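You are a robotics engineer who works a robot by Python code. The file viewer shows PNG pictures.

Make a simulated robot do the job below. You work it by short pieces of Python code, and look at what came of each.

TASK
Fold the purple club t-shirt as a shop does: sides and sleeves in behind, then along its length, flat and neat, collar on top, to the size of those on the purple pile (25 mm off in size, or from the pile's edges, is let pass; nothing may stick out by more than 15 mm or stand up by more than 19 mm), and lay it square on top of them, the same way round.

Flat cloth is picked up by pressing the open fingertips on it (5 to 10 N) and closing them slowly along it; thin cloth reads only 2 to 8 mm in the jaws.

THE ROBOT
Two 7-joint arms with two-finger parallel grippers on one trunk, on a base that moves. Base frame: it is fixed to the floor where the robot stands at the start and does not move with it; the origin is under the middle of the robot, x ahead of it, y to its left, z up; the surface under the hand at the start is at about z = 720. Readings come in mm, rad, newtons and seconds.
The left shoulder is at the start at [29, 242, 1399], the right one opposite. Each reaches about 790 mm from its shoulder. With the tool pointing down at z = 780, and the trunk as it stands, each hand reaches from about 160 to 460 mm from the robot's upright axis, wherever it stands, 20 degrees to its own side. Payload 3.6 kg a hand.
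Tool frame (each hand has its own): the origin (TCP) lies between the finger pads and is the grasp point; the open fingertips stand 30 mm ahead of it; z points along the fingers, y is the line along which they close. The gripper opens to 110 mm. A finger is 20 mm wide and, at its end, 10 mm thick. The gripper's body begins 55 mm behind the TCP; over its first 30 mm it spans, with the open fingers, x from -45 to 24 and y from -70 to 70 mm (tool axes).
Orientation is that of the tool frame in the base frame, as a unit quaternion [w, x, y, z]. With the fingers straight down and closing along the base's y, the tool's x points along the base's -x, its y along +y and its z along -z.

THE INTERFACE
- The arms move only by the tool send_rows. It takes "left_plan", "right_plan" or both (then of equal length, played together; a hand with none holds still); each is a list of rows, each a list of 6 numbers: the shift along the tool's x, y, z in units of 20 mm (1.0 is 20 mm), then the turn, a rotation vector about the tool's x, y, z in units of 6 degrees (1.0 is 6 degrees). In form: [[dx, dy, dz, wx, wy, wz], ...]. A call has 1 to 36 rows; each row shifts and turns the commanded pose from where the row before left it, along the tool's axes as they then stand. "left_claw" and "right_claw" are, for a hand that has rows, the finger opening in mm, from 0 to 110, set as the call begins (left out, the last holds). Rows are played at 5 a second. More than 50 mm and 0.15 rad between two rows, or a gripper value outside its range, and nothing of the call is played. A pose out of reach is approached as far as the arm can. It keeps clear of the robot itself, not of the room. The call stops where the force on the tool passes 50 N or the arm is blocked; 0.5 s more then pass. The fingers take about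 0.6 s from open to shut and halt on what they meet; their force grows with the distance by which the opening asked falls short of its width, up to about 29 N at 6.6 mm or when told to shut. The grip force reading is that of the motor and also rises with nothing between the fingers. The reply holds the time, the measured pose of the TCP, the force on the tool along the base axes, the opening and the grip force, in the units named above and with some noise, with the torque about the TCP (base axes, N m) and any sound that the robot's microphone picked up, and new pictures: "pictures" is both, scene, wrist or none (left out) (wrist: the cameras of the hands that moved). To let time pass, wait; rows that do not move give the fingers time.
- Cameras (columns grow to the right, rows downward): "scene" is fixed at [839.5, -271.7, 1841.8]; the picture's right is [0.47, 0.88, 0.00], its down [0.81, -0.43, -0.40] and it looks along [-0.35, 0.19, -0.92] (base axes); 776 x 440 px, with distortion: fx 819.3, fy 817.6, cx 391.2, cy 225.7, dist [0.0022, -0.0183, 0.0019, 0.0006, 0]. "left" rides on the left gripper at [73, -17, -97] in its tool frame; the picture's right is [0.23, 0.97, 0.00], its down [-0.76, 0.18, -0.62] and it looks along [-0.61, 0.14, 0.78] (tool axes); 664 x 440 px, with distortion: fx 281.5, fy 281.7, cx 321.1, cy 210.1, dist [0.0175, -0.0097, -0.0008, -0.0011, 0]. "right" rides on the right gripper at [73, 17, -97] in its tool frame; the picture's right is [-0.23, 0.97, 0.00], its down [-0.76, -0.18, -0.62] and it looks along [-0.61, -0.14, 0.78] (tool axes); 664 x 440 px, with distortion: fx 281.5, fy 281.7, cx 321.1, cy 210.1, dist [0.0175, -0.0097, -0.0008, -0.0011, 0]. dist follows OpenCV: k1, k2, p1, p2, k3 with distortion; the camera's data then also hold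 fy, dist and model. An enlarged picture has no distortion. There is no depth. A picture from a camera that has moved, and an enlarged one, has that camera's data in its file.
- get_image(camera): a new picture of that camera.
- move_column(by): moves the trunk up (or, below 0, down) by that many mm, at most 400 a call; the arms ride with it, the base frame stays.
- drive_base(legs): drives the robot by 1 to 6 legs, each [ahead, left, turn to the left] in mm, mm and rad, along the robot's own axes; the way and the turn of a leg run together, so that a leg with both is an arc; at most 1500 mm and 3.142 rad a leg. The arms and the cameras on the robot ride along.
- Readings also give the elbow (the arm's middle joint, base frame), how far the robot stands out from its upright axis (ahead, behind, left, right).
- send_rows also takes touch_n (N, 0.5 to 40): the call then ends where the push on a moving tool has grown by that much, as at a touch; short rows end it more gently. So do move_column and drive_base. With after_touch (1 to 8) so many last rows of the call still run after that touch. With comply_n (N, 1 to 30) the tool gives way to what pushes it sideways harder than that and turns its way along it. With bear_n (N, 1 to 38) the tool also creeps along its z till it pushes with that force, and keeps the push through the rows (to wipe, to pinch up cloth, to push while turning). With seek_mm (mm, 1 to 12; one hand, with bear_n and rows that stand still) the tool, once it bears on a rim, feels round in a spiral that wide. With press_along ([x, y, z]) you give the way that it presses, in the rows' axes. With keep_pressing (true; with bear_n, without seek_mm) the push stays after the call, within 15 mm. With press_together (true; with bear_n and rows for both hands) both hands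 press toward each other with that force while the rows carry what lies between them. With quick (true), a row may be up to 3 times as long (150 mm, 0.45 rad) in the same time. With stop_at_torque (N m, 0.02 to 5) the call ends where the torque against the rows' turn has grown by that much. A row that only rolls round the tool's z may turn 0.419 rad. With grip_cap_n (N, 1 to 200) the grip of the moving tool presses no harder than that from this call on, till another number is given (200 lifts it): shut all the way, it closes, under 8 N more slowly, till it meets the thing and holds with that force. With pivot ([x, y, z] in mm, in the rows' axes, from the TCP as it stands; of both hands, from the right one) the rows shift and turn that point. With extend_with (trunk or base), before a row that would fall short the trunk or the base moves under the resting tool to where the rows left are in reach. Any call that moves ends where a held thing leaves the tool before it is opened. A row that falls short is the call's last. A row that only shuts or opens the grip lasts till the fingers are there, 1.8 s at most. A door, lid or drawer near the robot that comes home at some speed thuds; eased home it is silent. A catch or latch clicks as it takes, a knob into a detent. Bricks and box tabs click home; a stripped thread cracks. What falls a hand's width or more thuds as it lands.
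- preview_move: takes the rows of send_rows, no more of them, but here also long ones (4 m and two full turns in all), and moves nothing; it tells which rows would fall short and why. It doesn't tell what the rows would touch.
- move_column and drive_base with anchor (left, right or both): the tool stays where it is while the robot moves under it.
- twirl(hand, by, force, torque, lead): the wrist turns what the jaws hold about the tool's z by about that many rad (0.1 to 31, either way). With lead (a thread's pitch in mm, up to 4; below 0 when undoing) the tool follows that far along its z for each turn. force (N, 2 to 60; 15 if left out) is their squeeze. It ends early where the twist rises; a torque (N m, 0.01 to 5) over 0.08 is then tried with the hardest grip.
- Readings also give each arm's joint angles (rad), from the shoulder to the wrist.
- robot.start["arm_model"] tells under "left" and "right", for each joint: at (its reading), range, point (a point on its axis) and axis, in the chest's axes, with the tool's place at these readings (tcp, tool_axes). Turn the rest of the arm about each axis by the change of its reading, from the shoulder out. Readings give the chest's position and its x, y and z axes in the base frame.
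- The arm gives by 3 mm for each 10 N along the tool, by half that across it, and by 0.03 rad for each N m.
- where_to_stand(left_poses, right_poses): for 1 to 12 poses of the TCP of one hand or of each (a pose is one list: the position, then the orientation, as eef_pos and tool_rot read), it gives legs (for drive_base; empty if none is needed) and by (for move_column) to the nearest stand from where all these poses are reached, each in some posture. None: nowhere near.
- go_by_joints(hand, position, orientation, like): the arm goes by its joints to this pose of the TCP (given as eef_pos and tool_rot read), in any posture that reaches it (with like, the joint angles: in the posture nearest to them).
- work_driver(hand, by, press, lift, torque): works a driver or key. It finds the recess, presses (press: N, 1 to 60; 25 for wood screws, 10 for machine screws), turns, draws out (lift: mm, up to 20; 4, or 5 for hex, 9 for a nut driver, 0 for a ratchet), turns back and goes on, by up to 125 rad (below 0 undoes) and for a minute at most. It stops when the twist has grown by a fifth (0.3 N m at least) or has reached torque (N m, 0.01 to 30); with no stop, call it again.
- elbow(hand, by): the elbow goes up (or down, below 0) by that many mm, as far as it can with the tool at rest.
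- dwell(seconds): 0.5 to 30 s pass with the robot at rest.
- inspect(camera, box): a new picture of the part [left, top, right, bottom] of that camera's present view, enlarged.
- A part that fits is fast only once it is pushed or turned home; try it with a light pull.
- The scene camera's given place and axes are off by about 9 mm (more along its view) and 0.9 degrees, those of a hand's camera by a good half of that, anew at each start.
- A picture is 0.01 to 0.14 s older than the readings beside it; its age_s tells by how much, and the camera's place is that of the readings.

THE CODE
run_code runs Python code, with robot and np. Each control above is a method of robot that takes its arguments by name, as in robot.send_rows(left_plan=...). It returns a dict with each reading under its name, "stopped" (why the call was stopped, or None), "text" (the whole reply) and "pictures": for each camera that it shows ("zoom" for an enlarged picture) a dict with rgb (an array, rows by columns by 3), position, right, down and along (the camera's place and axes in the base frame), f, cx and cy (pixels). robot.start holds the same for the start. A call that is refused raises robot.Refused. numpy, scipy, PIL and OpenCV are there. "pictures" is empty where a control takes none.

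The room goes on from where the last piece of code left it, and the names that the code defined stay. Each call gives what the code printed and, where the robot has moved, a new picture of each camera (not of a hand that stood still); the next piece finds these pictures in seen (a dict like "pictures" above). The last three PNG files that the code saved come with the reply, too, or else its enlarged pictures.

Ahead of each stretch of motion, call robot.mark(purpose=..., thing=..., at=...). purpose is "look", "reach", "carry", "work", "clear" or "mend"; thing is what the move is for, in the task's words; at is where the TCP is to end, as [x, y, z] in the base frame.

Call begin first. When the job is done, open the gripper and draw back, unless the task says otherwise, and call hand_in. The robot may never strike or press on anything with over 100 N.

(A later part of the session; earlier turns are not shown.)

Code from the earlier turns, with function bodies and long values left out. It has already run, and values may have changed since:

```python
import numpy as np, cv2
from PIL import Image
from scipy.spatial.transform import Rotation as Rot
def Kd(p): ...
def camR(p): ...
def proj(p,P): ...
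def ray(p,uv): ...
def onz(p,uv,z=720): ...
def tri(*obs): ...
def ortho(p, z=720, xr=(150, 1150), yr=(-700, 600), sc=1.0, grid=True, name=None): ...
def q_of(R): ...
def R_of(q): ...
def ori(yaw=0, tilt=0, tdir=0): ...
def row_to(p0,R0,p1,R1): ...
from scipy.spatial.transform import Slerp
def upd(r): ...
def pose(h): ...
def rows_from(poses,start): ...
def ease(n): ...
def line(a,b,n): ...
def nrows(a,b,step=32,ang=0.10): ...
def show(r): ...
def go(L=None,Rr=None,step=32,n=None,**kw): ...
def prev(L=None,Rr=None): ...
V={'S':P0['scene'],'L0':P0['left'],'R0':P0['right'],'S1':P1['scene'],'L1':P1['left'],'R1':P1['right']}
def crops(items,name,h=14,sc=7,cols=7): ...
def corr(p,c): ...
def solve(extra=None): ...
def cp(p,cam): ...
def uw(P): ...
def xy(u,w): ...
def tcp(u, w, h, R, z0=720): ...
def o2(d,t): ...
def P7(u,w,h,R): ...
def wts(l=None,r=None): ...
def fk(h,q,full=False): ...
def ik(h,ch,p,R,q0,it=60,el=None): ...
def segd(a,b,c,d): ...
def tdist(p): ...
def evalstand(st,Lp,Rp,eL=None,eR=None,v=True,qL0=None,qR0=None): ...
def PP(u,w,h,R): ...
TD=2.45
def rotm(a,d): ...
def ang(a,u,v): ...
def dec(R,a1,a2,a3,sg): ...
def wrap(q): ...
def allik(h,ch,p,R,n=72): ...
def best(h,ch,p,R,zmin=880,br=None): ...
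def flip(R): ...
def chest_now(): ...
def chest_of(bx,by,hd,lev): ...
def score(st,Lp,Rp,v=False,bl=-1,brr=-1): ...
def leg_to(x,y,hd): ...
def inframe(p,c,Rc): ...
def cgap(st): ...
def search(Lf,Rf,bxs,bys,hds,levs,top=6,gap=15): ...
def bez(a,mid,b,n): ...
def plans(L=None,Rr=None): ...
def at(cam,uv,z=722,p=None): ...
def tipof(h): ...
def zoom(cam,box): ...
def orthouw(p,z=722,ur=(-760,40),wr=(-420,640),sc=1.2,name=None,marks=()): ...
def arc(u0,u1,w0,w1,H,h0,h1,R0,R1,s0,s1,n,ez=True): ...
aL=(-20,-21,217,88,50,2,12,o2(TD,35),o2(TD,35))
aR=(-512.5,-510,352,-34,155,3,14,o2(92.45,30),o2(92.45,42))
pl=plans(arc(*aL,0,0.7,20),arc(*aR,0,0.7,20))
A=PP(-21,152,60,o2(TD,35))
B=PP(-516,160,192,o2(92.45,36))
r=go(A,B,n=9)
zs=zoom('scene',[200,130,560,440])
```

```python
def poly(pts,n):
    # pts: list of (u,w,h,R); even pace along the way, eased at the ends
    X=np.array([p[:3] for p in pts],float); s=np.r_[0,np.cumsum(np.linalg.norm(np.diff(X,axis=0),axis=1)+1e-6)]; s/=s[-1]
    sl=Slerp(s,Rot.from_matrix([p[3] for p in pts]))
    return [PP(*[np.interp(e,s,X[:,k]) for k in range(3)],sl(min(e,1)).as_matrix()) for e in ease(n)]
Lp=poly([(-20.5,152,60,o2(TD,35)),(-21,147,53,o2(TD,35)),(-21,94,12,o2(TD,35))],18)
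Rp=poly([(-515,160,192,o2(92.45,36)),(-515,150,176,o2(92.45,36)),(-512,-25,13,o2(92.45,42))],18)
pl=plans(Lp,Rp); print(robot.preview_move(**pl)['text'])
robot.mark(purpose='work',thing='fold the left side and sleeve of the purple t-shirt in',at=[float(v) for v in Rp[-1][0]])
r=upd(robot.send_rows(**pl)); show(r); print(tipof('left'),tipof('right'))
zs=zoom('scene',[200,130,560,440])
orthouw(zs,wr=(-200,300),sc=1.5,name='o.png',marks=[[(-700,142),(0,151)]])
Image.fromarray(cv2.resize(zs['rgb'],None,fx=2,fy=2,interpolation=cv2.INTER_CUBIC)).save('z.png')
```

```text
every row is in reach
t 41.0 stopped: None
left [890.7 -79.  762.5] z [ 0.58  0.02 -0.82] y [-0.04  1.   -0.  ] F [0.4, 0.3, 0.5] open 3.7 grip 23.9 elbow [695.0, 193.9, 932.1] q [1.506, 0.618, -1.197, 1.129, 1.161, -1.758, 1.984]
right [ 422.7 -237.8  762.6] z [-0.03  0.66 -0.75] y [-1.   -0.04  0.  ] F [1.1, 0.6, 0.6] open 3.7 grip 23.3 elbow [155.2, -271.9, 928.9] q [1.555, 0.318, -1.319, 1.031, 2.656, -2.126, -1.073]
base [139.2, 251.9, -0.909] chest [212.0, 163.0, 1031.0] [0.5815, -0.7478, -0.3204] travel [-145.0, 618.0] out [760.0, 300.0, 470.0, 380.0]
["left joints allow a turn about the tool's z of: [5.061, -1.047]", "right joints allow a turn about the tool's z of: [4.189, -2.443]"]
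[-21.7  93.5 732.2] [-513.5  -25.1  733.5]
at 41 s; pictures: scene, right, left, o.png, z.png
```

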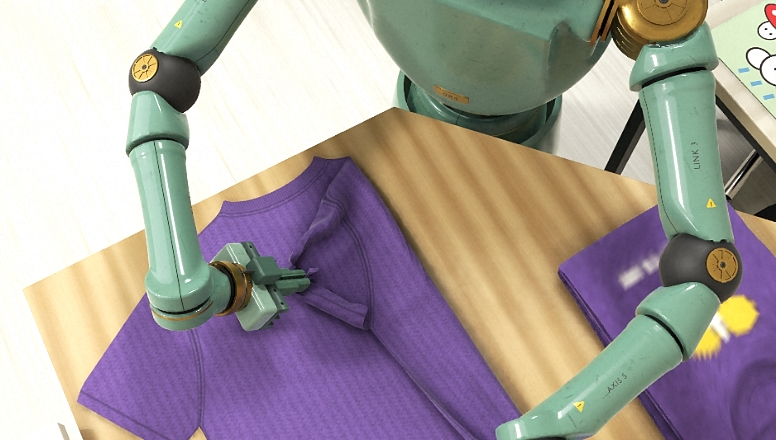

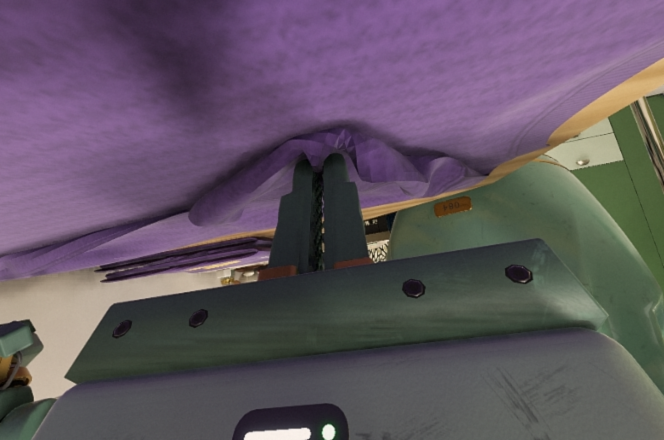

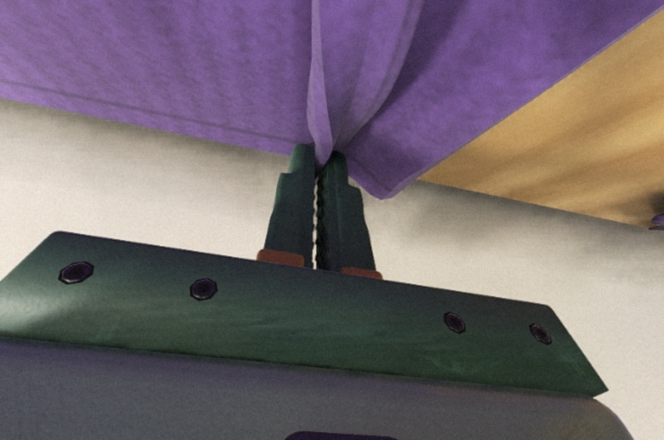

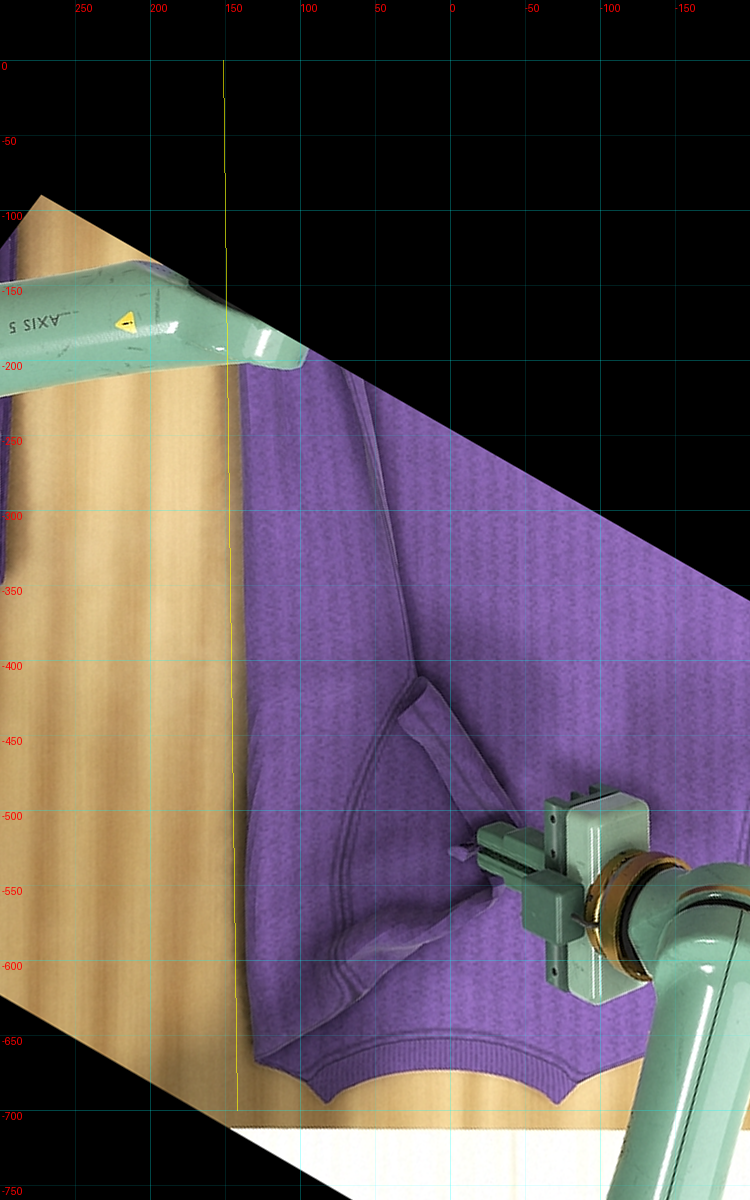

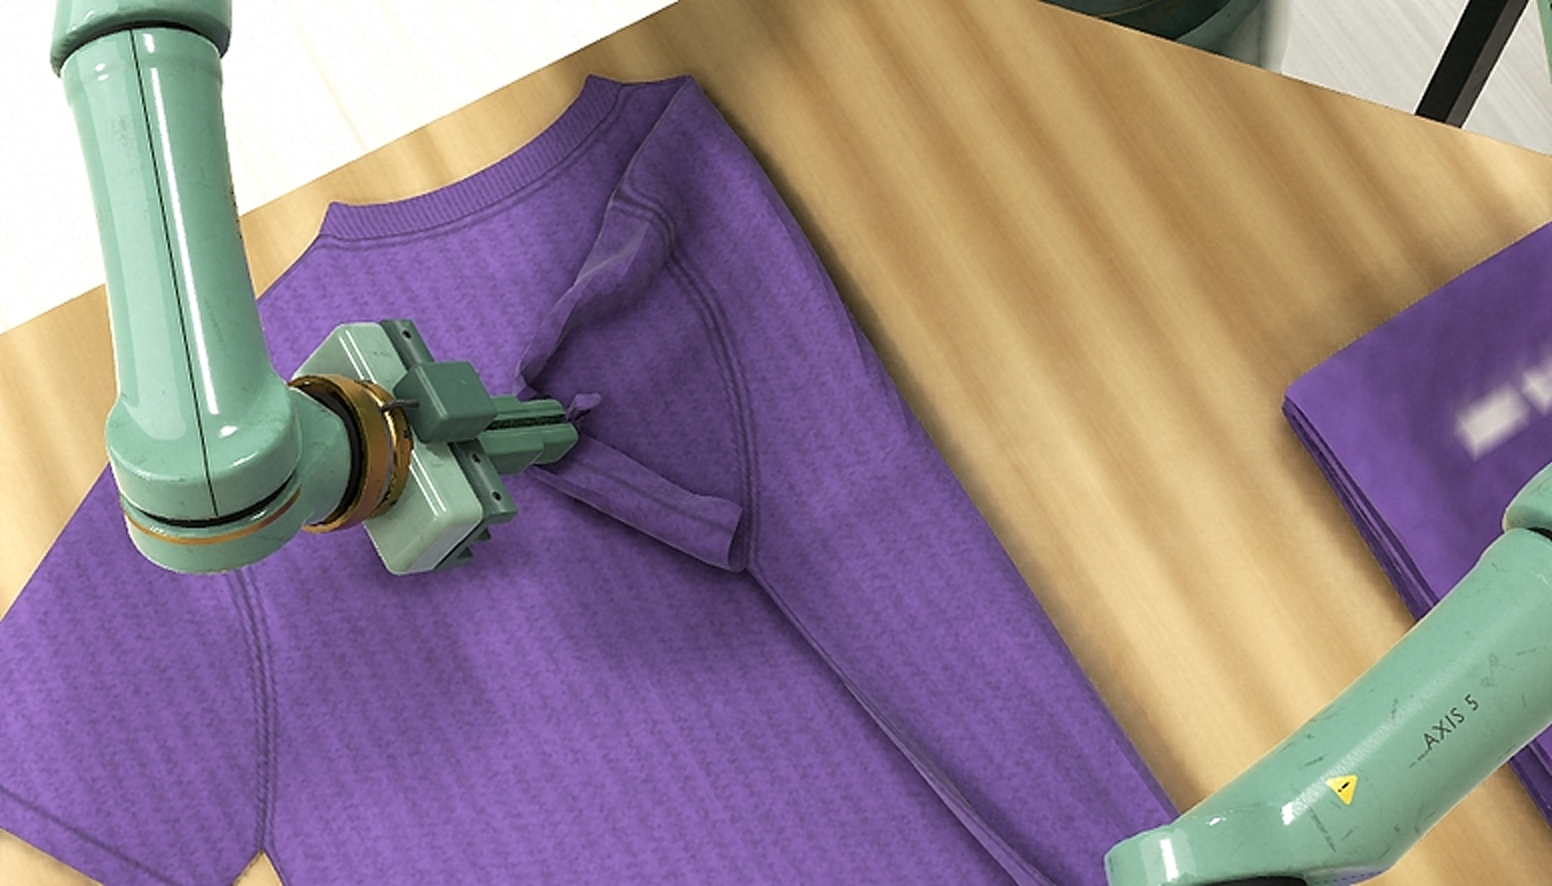

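```python
P8=dict(seen)
print(at('left',(390,198),724),at('left',(664,12),724))
A=PP(-21.5,80,11,o2(TD,35)); B=PP(-513,-30,14,o2(92.45,42))
robot.mark(purpose='clear',thing='left side and sleeve of the purple t-shirt',at=[float(v) for v in A[0]])
r=go(A,B,n=4,left_claw=30,right_claw=44)
zs=zoom('scene',[200,130,560,440])
Image.fromarray(cv2.resize(zs['rgb'],None,fx=2,fy=2,interpolation=cv2.INTER_CUBIC)).save('z.png')
```

```text
[[ 40.6 161.3]] [[-113.9  164.5]]
t 42.2 stopped: None
left [892.  -92.4 761.1] z [ 0.58  0.02 -0.82] y [-0.05  1.   -0.  ] F [0.0, -0.1, -0.1] open 29.8 grip 0.0 elbow [688.0, 176.0, 933.0] q [1.522, 0.56, -1.197, 1.04, 1.143, -1.737, 1.962]
right [ 423.6 -242.5  763.3] z [-0.03  0.67 -0.74] y [-1.   -0.04  0.  ] F [0.7, 0.3, -0.1] open 43.7 grip 0.0 elbow [158.0, -271.1, 930.1] q [1.559, 0.305, -1.316, 0.993, 2.674, -2.145, -1.087]
base [139.2, 251.9, -0.909] chest [212.1, 162.8, 1031.0] [0.5815, -0.7477, -0.3206] travel [-145.0, 618.0] out [770.0, 300.0, 460.0, 380.0]
["left joints allow a turn about the tool's z of: [4.887, -1.047]", "right joints allow a turn about the tool's z of: [4.189, -2.443]"]
at 42 s; pictures: scene, right, left, z.png
```

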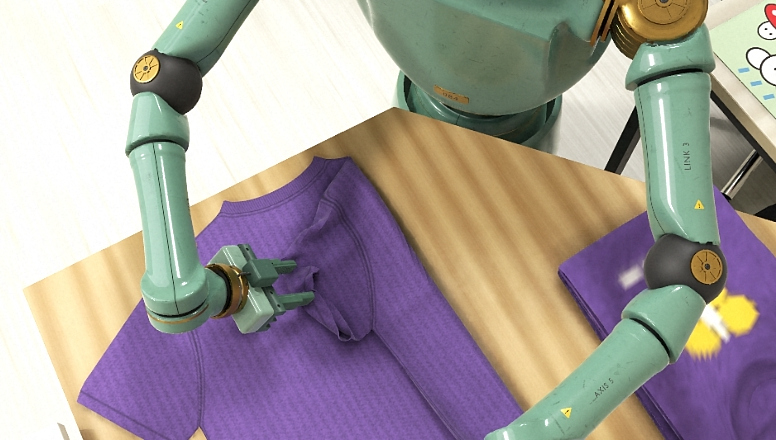

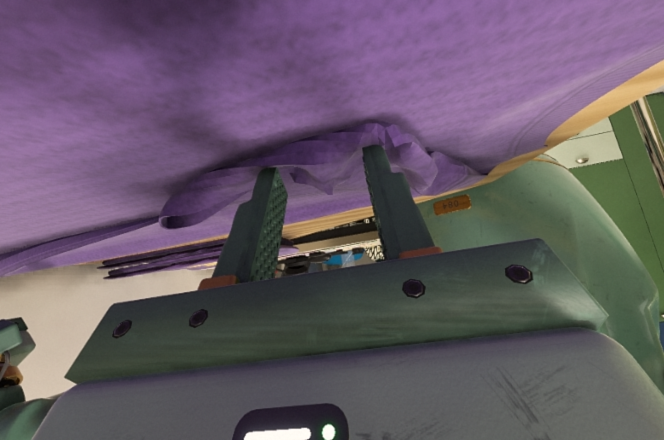

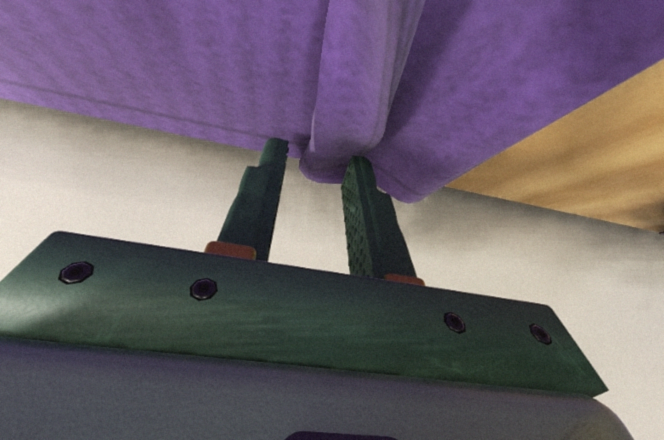

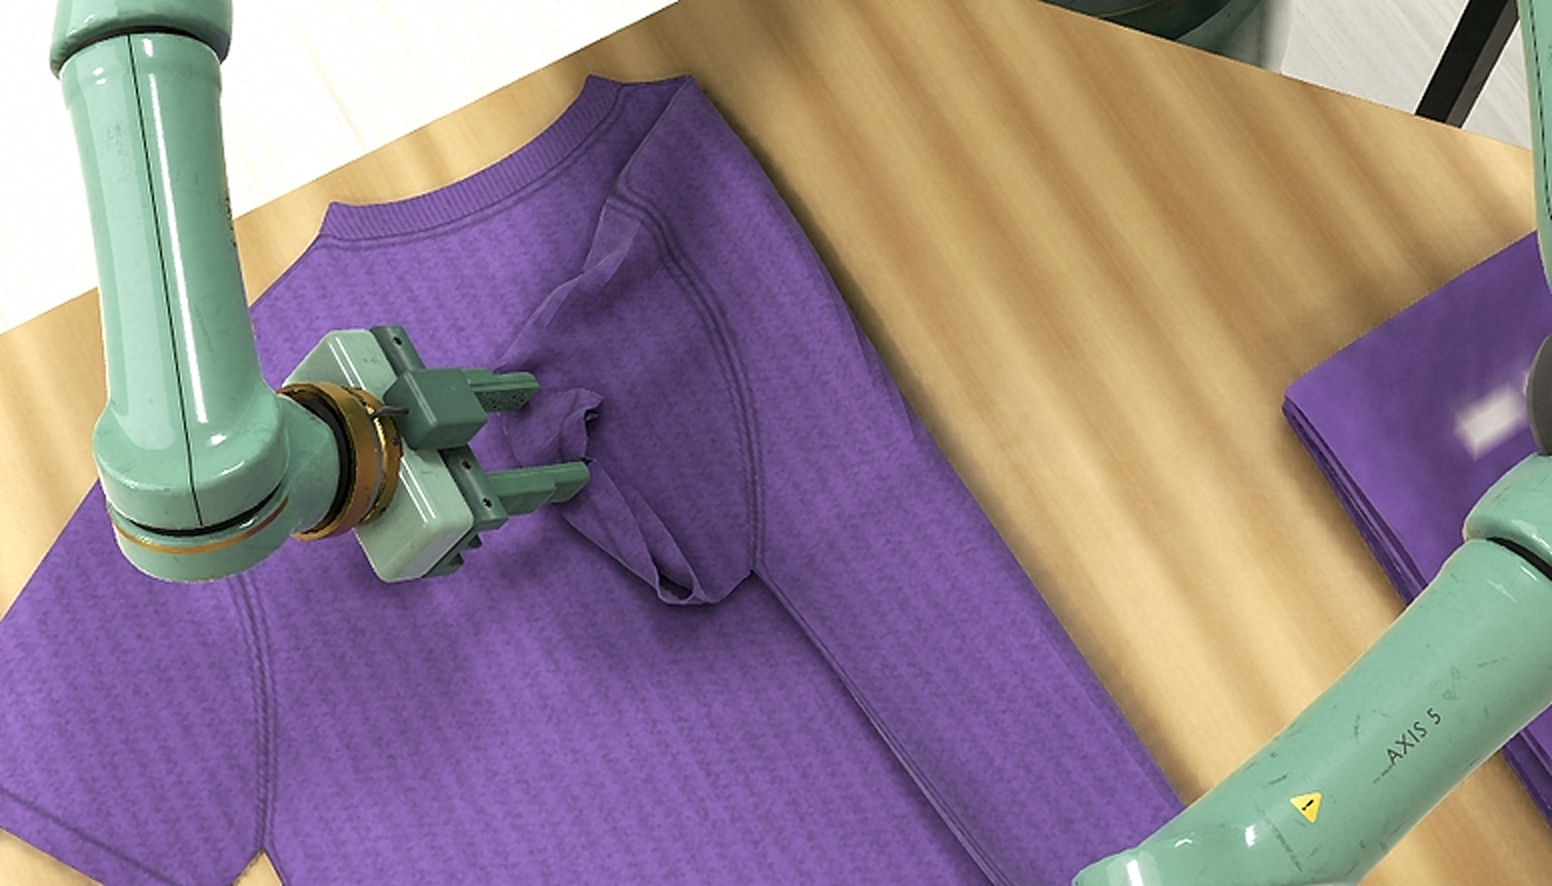

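```python
Lp=poly([(-21.5,80,11,o2(TD,35)),(-23,45,13,o2(TD,35)),(-45,30,45,o2(TD,35)),(-90,25,90,o2(TD,30))],12)
Rp=poly([(-513,-30,14,o2(92.45,42)),(-513,-75,15,o2(92.45,33)),(-525,-100,50,o2(92.45,25)),(-540,-105,100,o2(92.45,22))],12)
pl=plans(Lp,Rp); print(robot.preview_move(**pl)['text'])
robot.mark(purpose='clear',thing='left side and sleeve of the purple t-shirt',at=[float(v) for v in Lp[-1][0]])
r=upd(robot.send_rows(**pl)); show(r); print(tipof('left'),tipof('right'))
zs=zoom('scene',[200,130,560,440])
Image.fromarray(cv2.resize(zs['rgb'],None,fx=2,fy=2,interpolation=cv2.INTER_CUBIC)).save('z.png')
```

```text
every row is in reach
t 45.4 stopped: None
left [ 827.8 -151.5  841.3] z [ 0.5   0.02 -0.87] y [-0.04  1.    0.  ] F [0.1, 0.1, -0.3] open 29.8 grip 0.1 elbow [669.0, 125.2, 968.8] q [1.663, 0.396, -1.134, 1.007, 1.374, -2.063, 2.107]
right [ 398.7 -311.   851.4] z [-0.01  0.38 -0.93] y [-1.   -0.04 -0.  ] F [0.3, 0.3, -0.4] open 43.7 grip 0.1 elbow [125.0, -298.0, 998.0] q [1.778, 0.449, -1.344, 1.185, 2.571, -2.21, -0.962]
base [139.2, 251.9, -0.909] chest [212.1, 163.1, 1031.6] [0.5816, -0.748, -0.3198] travel [-145.0, 618.0] out [780.0, 300.0, 420.0, 420.0]
["left joints allow a turn about the tool's z of: [5.061, -0.873]", "right joints allow a turn about the tool's z of: [4.363, -2.443]"]
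[-90.   24.  810.3] [-540.4 -105.8  819.8]
at 45 s; pictures: scene, right, left, z.png
```

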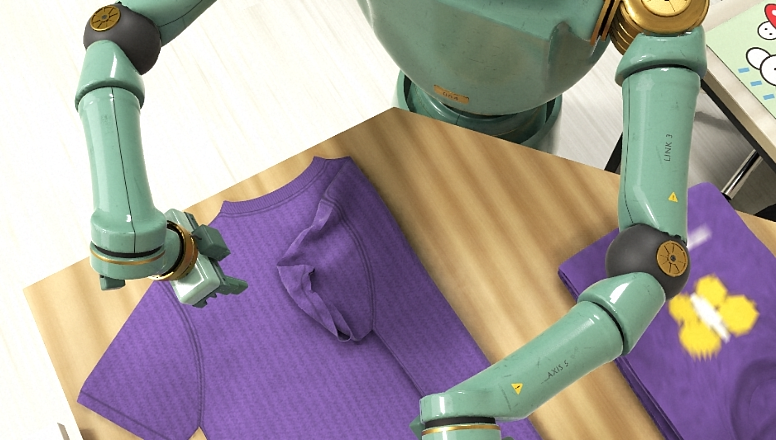

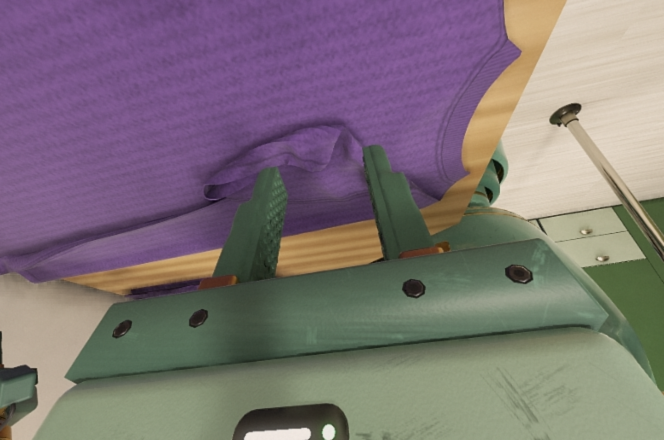

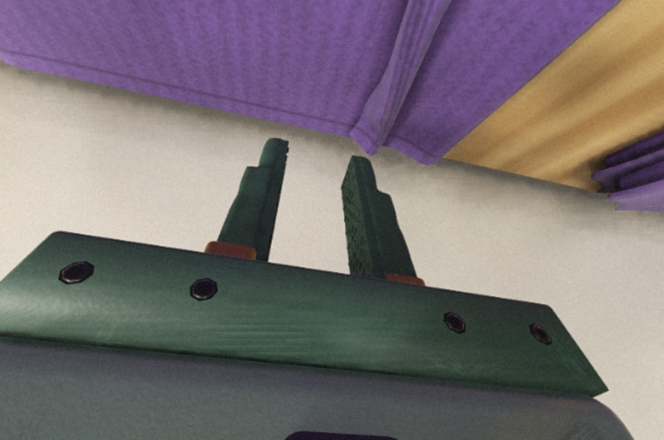

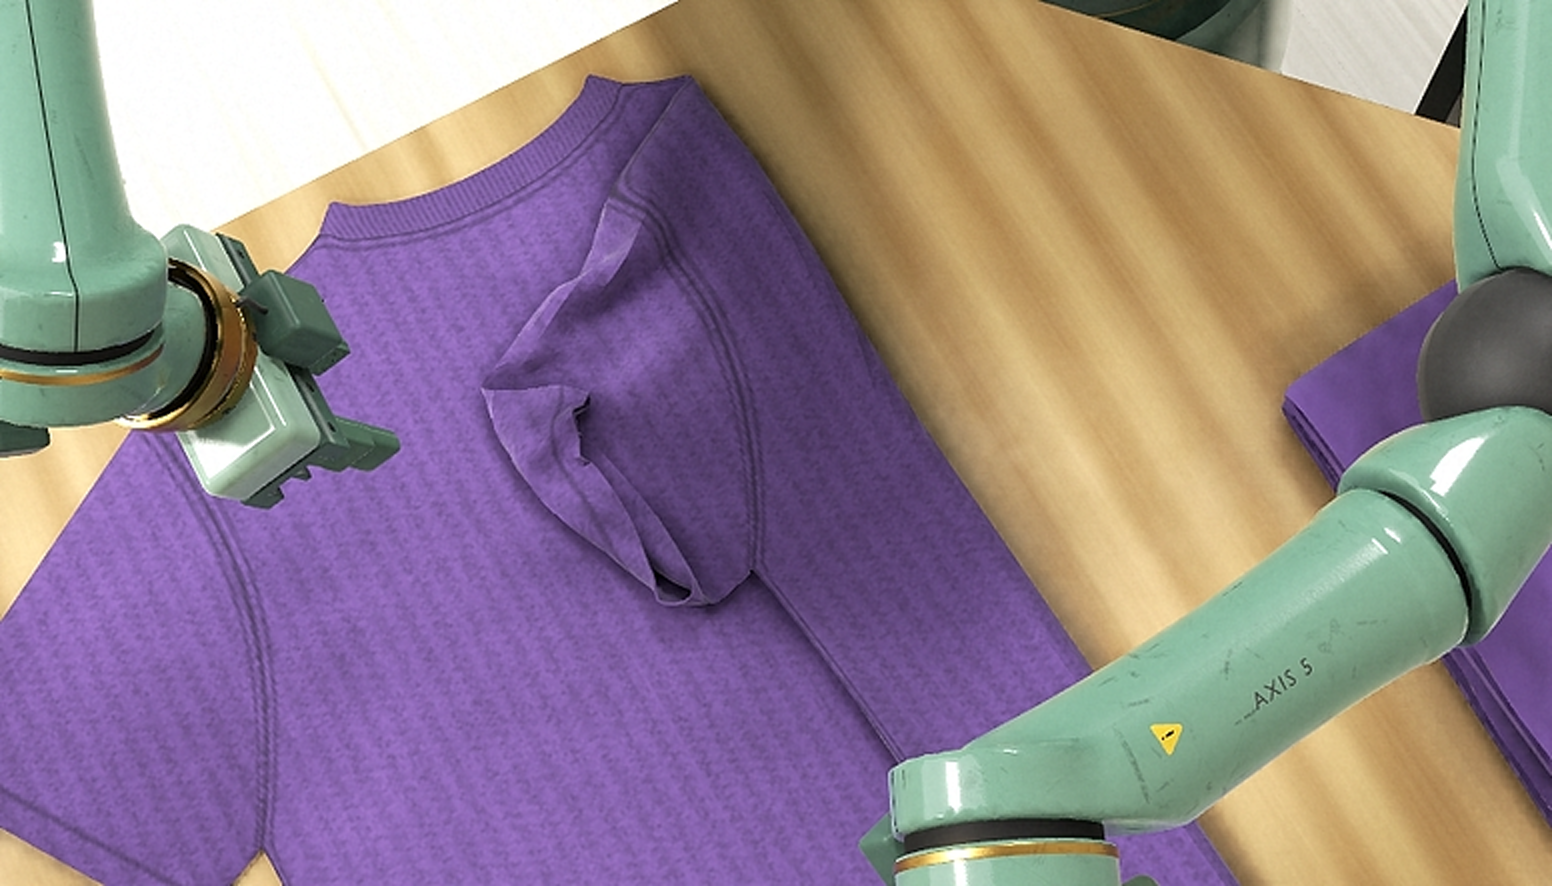

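```python
P9=dict(seen); V['s9']=zoom('scene',[250,220,400,360]); V['r9']=zoom('right',[185,95,385,225]); V['l9']=zoom('left',[300,0,500,175])
for k in ('s9','r9','l9'): Image.fromarray(cv2.resize(V[k]['rgb'],None,fx=1.5,fy=1.5,interpolation=cv2.INTER_CUBIC)).save(k+'.png')
```

```text
at 45 s; pictures: s9.png, r9.png, l9.png
```

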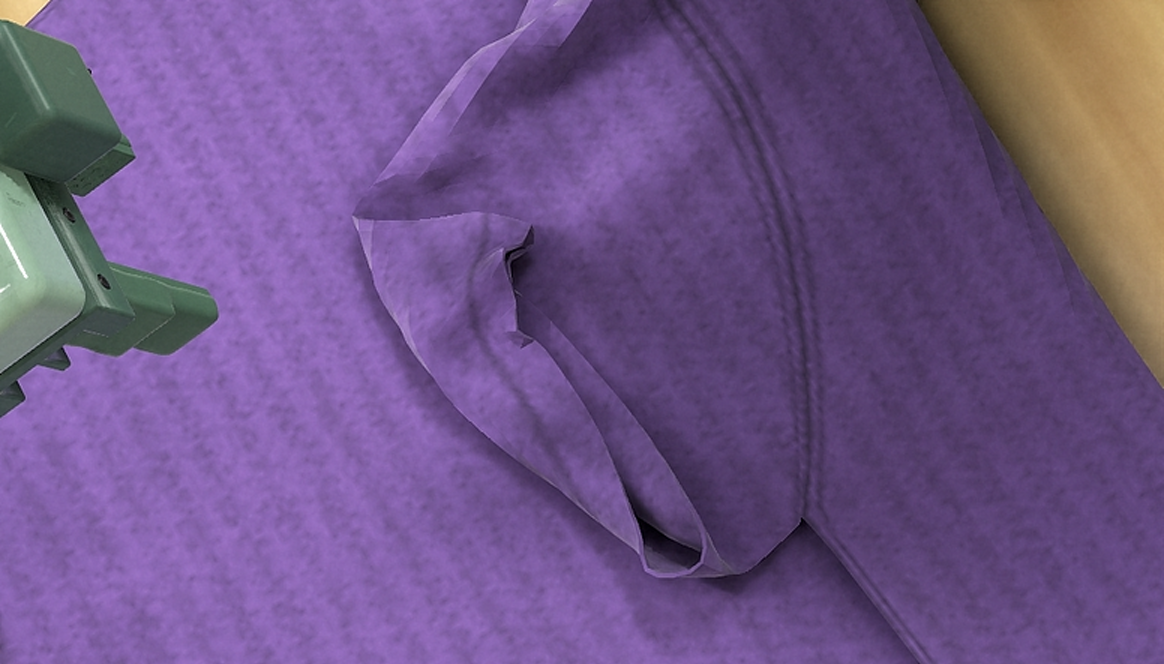

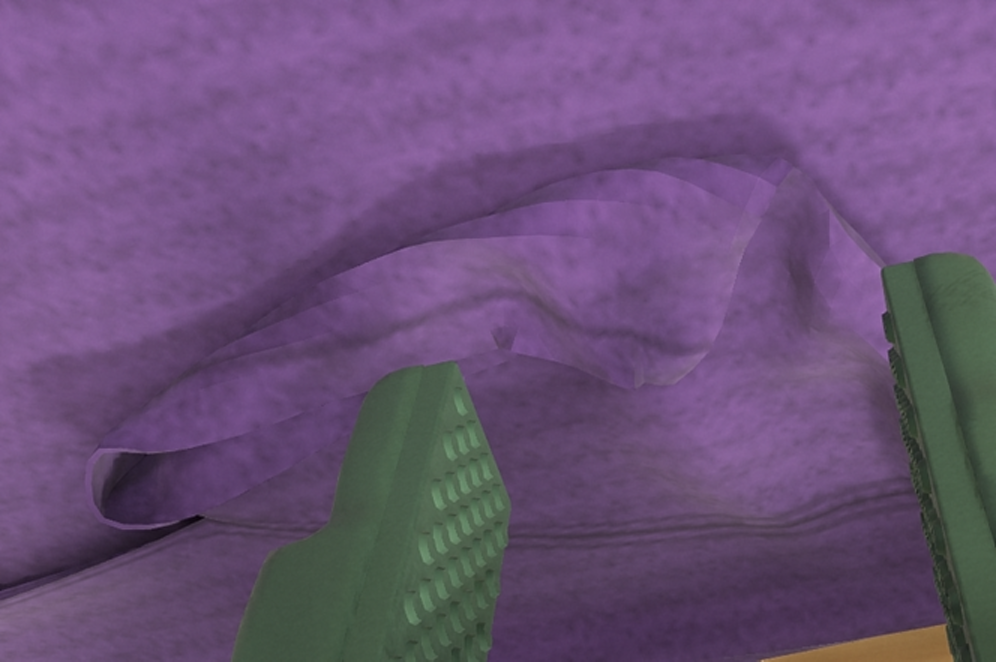

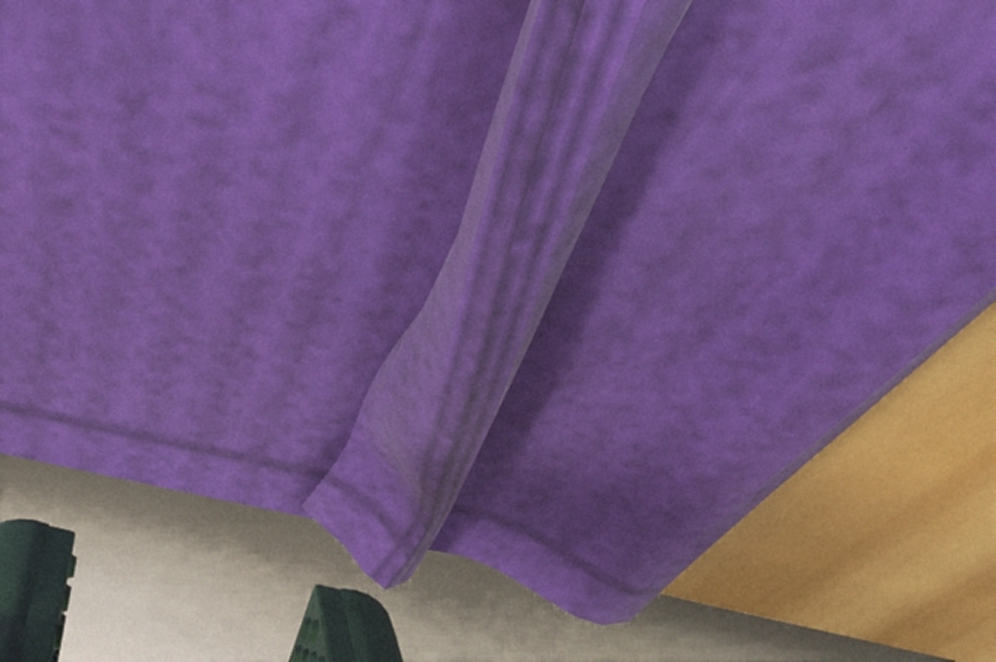

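```python
def T3(*obs):
    X,e=tri(*[(p,np.array(uv,float)) for p,uv in obs]); return np.r_[uw(X),X[2]].round(1),[x.tolist() for x in e]
s9,r9,l9=V['s9'],V['r9'],V['l9']
f=lambda a:(np.array(a)+.5)/1.5-.5
for nm,a,b in (('tip',(531,228),(637,387)),('dent',(522,345),(505,348)),('foldcorner',(353,216),(795,168)),('lowc',(643,568),(97,450)),('pit',(802,519),(202,517))):
    print(nm,T3((s9,f(a)),(r9,f(b))))
V['r9b']=zoom('right',[0,215,110,300]); Image.fromarray(cv2.resize(V['r9b']['rgb'],None,fx=1.5,fy=1.5,interpolation=cv2.INTER_CUBIC)).save('r9b.png')
for nm,a in (('strip root',(303,505)),('strip tip',(390,588)),('crease top',(612,624)),('crease edge',(665,593)),('crease edge near',(995,297)),('hem',(0,456)),('strip near L',(527,0)),('strip near R',(690,0))):
    print(nm,[uw(onz(l9,f(a),z))[0].round(0).tolist() for z in (722,730,740,750)])
orthouw(zs,z=726,wr=(-200,300),sc=1.5,name='o.png',marks=[[(-700,142),(0,151)]])
```

```text
tip (array([-517.8,   -6.9,  744.9]), [[0.2, 8.9], [12.6, 5.1]])
dent (array([-492. ,  -24. ,  739.7]), [[0.0, -0.4], [-0.5, -0.2]])
foldcorner (array([-554.2,  -49.8,  737.1]), [[0.2, 2.2], [3.7, 1.4]])
lowc (array([-410.1,  -26.8,  747.1]), [[-1.0, 3.4], [5.1, 2.4]])
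pit (array([-404.3,   22.2,  731.5]), [[-0.7, 3.1], [3.8, 1.7]])
strip root [[2.0, 63.0], [-8.0, 61.0], [-21.0, 57.0], [-33.0, 54.0]]
strip tip [[29.0, 96.0], [17.0, 92.0], [3.0, 87.0], [-11.0, 82.0]]
crease top [[23.0, 160.0], [12.0, 153.0], [-2.0, 144.0], [-16.0, 135.0]]
crease edge [[5.0, 164.0], [-5.0, 157.0], [-18.0, 148.0], [-31.0, 139.0]]
crease edge near [[-97.0, 162.0], [-102.0, 155.0], [-109.0, 146.0], [-116.0, 137.0]]
hem [[9.0, -12.0], [-1.0, -11.0], [-14.0, -10.0], [-27.0, -8.0]]
strip near L [[-120.0, 60.0], [-124.0, 57.0], [-130.0, 54.0], [-135.0, 51.0]]
strip near R [[-126.0, 81.0], [-130.0, 78.0], [-135.0, 74.0], [-140.0, 70.0]]
at 45 s; pictures: r9b.png, o.png
```

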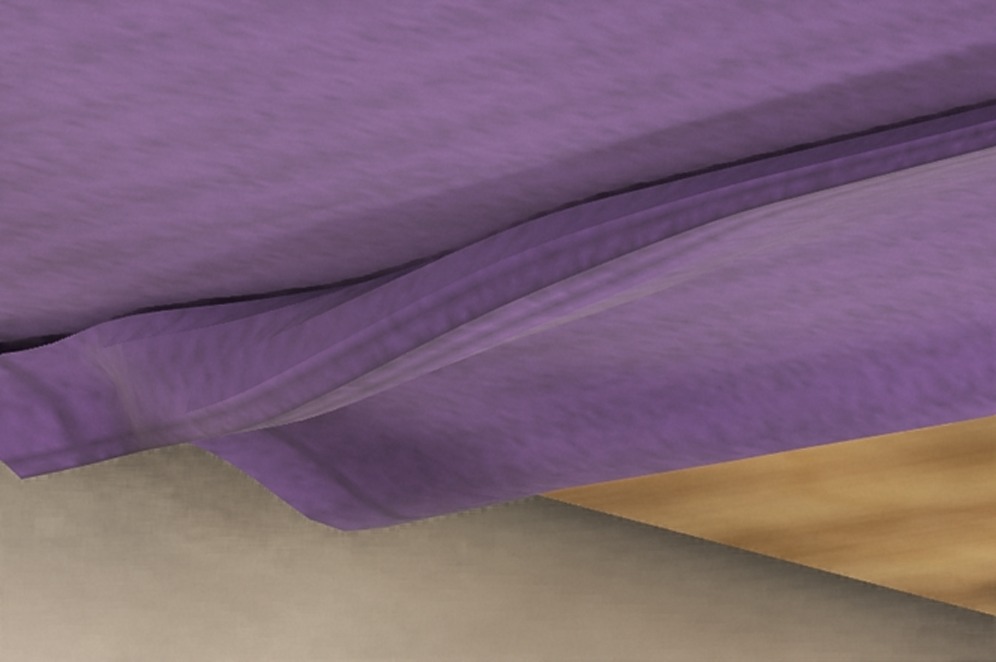

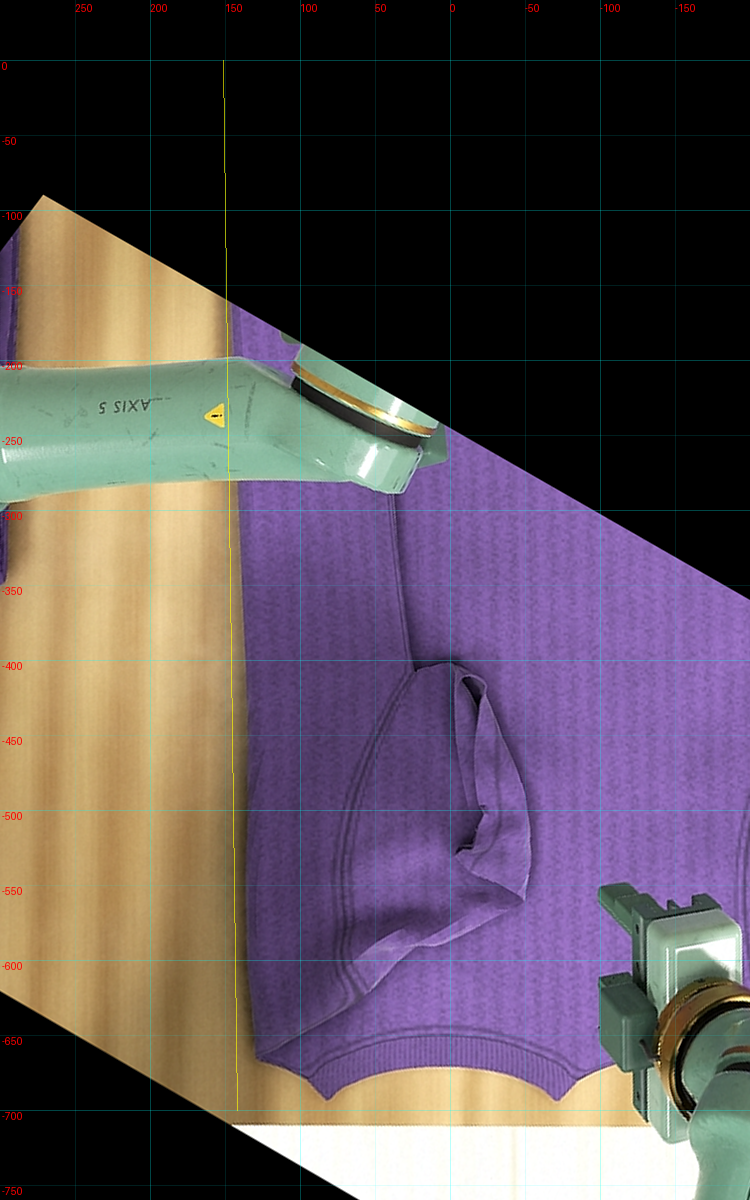

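```python
RL=o2(TD,35); RR=o2(92.45,-15)
Lp=poly([(-90,24,90,o2(TD,30)),(-55,85,62,RL),(-35,110,35,RL),(-32,110,12,RL)],12)
Rp=poly([(-540,-106,100,o2(92.45,22)),(-505,-10,70,o2(92.45,-5)),(-490,24,40,RR),(-490,22,13,RR)],12)
Lq=poly([(-32,110,12,RL),(-32,75,10.5,RL),(-32,35,10,RL),(-40,20,25,RL)],12)
Rq=poly([(-490,22,13,RR),(-490,-30,11.5,RR),(-492,-95,10.5,RR),(-494,-120,25,o2(92.45,-10))],12)
pl=plans(Lp+Lq,Rp+Rq); print(robot.preview_move(**pl)['text'])
robot.mark(purpose='mend',thing='curled sleeve tip and side edge of the purple t-shirt',at=[float(v) for v in Rq[-1][0]])
r=upd(robot.send_rows(**plans(Lp,Rp),left_claw=0,right_claw=55,pictures='both')); show(r)
Image.fromarray(np.hstack([r['pictures']['left']['rgb'],r['pictures']['right']['rgb']])).save('mid.png')
if max(r['left_wrist_force'][2],r['right_wrist_force'][2])<2:
    r=upd(robot.send_rows(**plans(Lq,Rq))); show(r)
print(tipof('left'),tipof('right'))
zs=zoom('scene',[200,130,560,440])
Image.fromarray(cv2.resize(zs['rgb'],None,fx=2,fy=2,interpolation=cv2.INTER_CUBIC)).save('z.png')
```

```text
every row is in reach
t 48.1 stopped: None
left [879.4 -63.  761.5] z [ 0.57  0.02 -0.82] y [-0.05  1.   -0.  ] F [0.2, -0.2, 0.0] open 0.0 grip 7.3 elbow [699.0, 212.9, 924.0] q [1.457, 0.672, -1.148, 1.251, 1.187, -1.84, 2.049]
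right [ 442.6 -161.6  764.4] z [ 0.01 -0.26 -0.97] y [-1.   -0.05  0.  ] F [-0.4, -0.2, 0.4] open 54.7 grip 0.1 elbow [196.0, -264.1, 981.9] q [1.768, 0.199, -1.67, 1.751, 1.866, -1.986, -0.304]
base [139.2, 251.9, -0.909] chest [212.3, 162.9, 1030.6] [0.5814, -0.7477, -0.3209] travel [-145.0, 618.0] out [740.0, 300.0, 490.0, 320.0]
["left joints allow a turn about the tool's z of: [5.061, -1.047]", "right joints allow a turn about the tool's z of: [3.491, -2.793]"]
t 50.9 stopped: None
left [ 875.4 -153.3  775.4] z [ 0.57  0.02 -0.82] y [-0.04  1.   -0.  ] F [0.1, -0.1, -0.2] open 0.0 grip 7.3 elbow [652.1, 109.1, 949.9] q [1.607, 0.319, -1.187, 0.717, 1.086, -1.672, 1.869]
right [ 444.5 -307.5  776.4] z [ 0.01 -0.18 -0.98] y [-1.   -0.04  0.  ] F [-0.3, -0.3, 0.0] open 54.7 grip 0.0 elbow [153.2, -284.0, 975.0] q [1.719, 0.347, -1.503, 1.398, 1.843, -1.906, -0.86]
base [139.2, 251.9, -0.909] chest [212.0, 163.1, 1031.6] [0.5817, -0.748, -0.3195] travel [-145.0, 618.0] out [810.0, 300.0, 390.0, 380.0]
["left joints allow a turn about the tool's z of: [4.887, -1.222]", "right joints allow a turn about the tool's z of: [4.014, -2.094]"]
[-40.3  20.  745.1] [-494.6 -120.9  745.1]
at 51 s; pictures: scene, right, left, mid.png, z.png
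```

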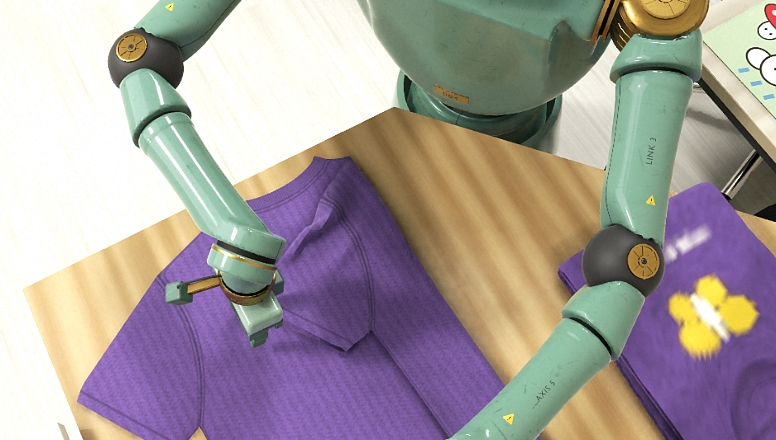

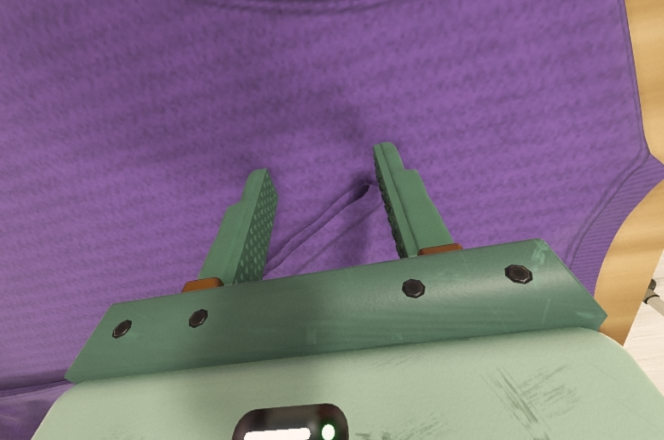

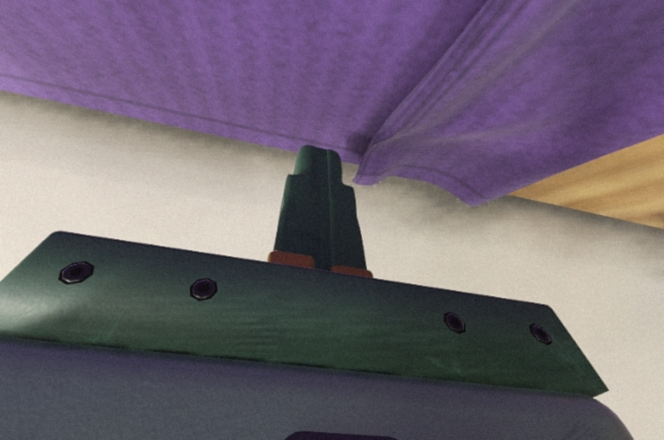

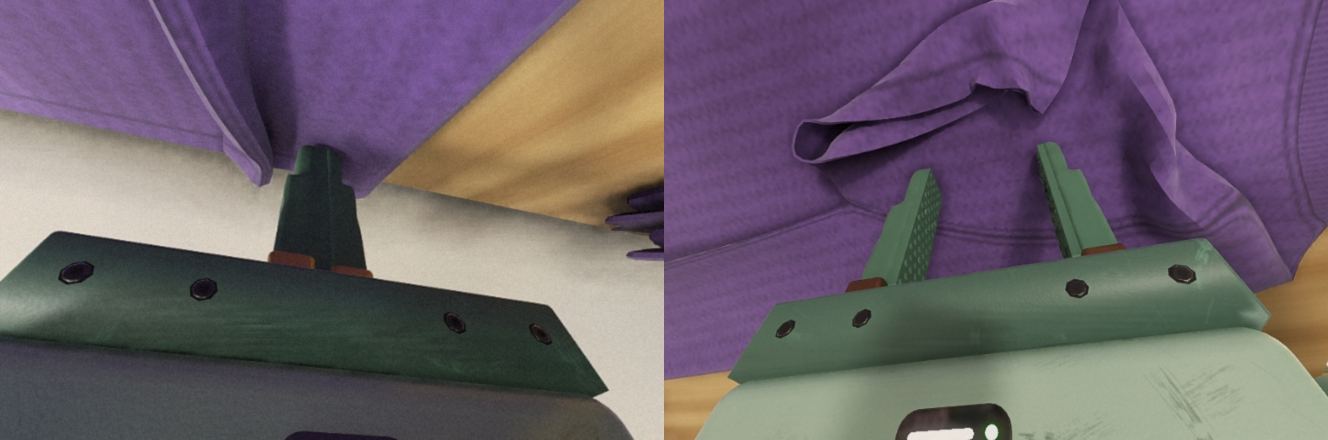

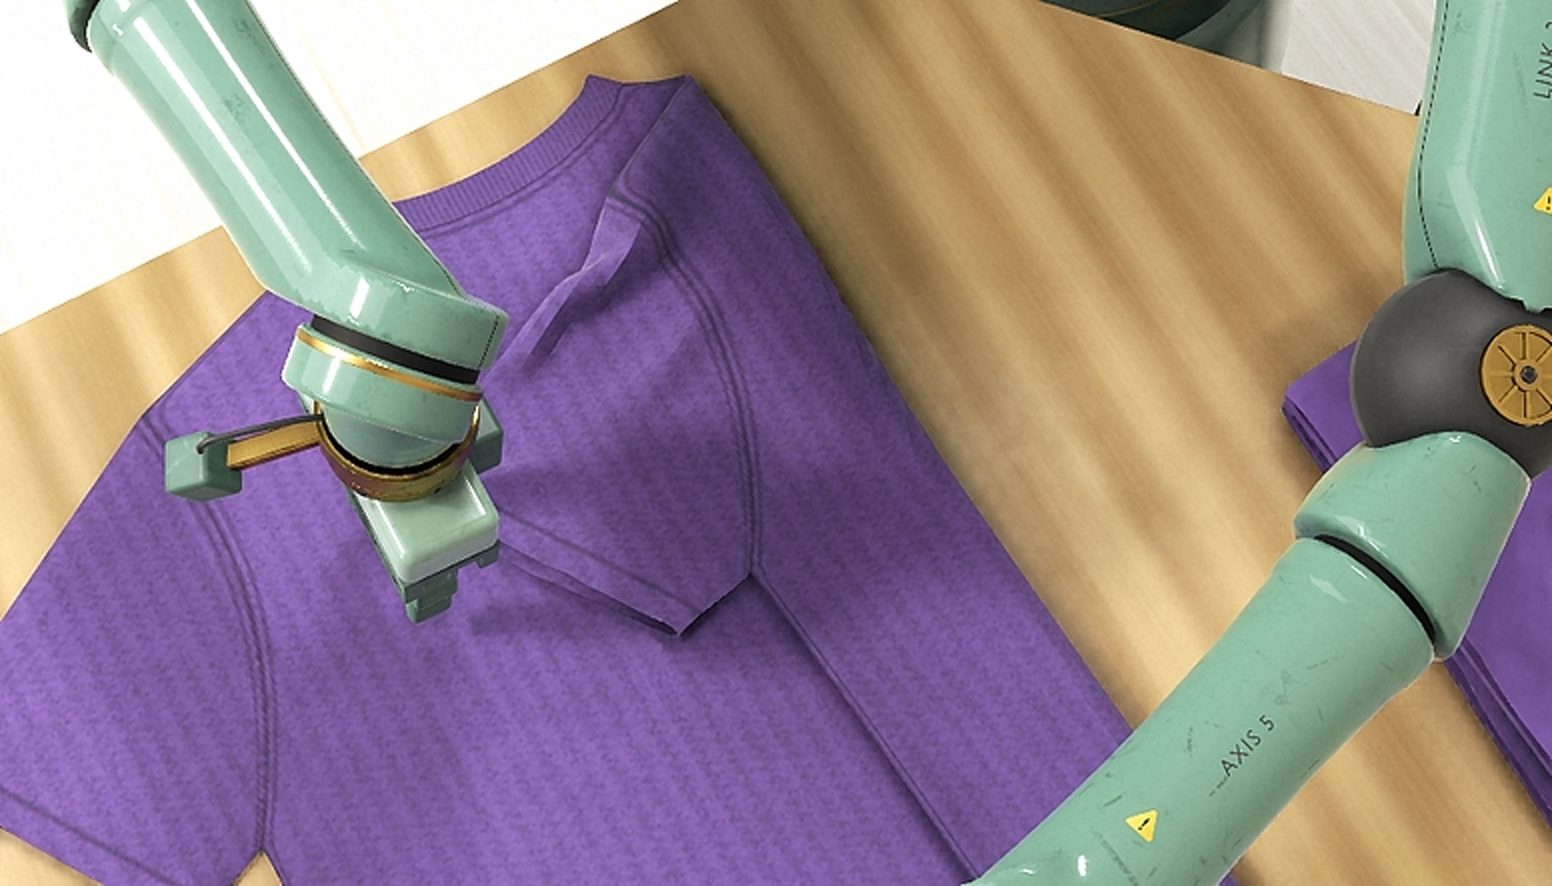

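```python
P10=dict(seen)
V['s10']=zoom('scene',[250,160,400,300]); V['l10']=zoom('left',[320,0,664,230])
orthouw(V['s10'],z=733,ur=(-720,-450),wr=(-130,170),sc=3,name='o.png')
Image.fromarray(cv2.resize(V['l10']['rgb'],None,fx=1.5,fy=1.5,interpolation=cv2.INTER_CUBIC)).save('l10.png')
```

```text
at 51 s; pictures: o.png, l10.png
```

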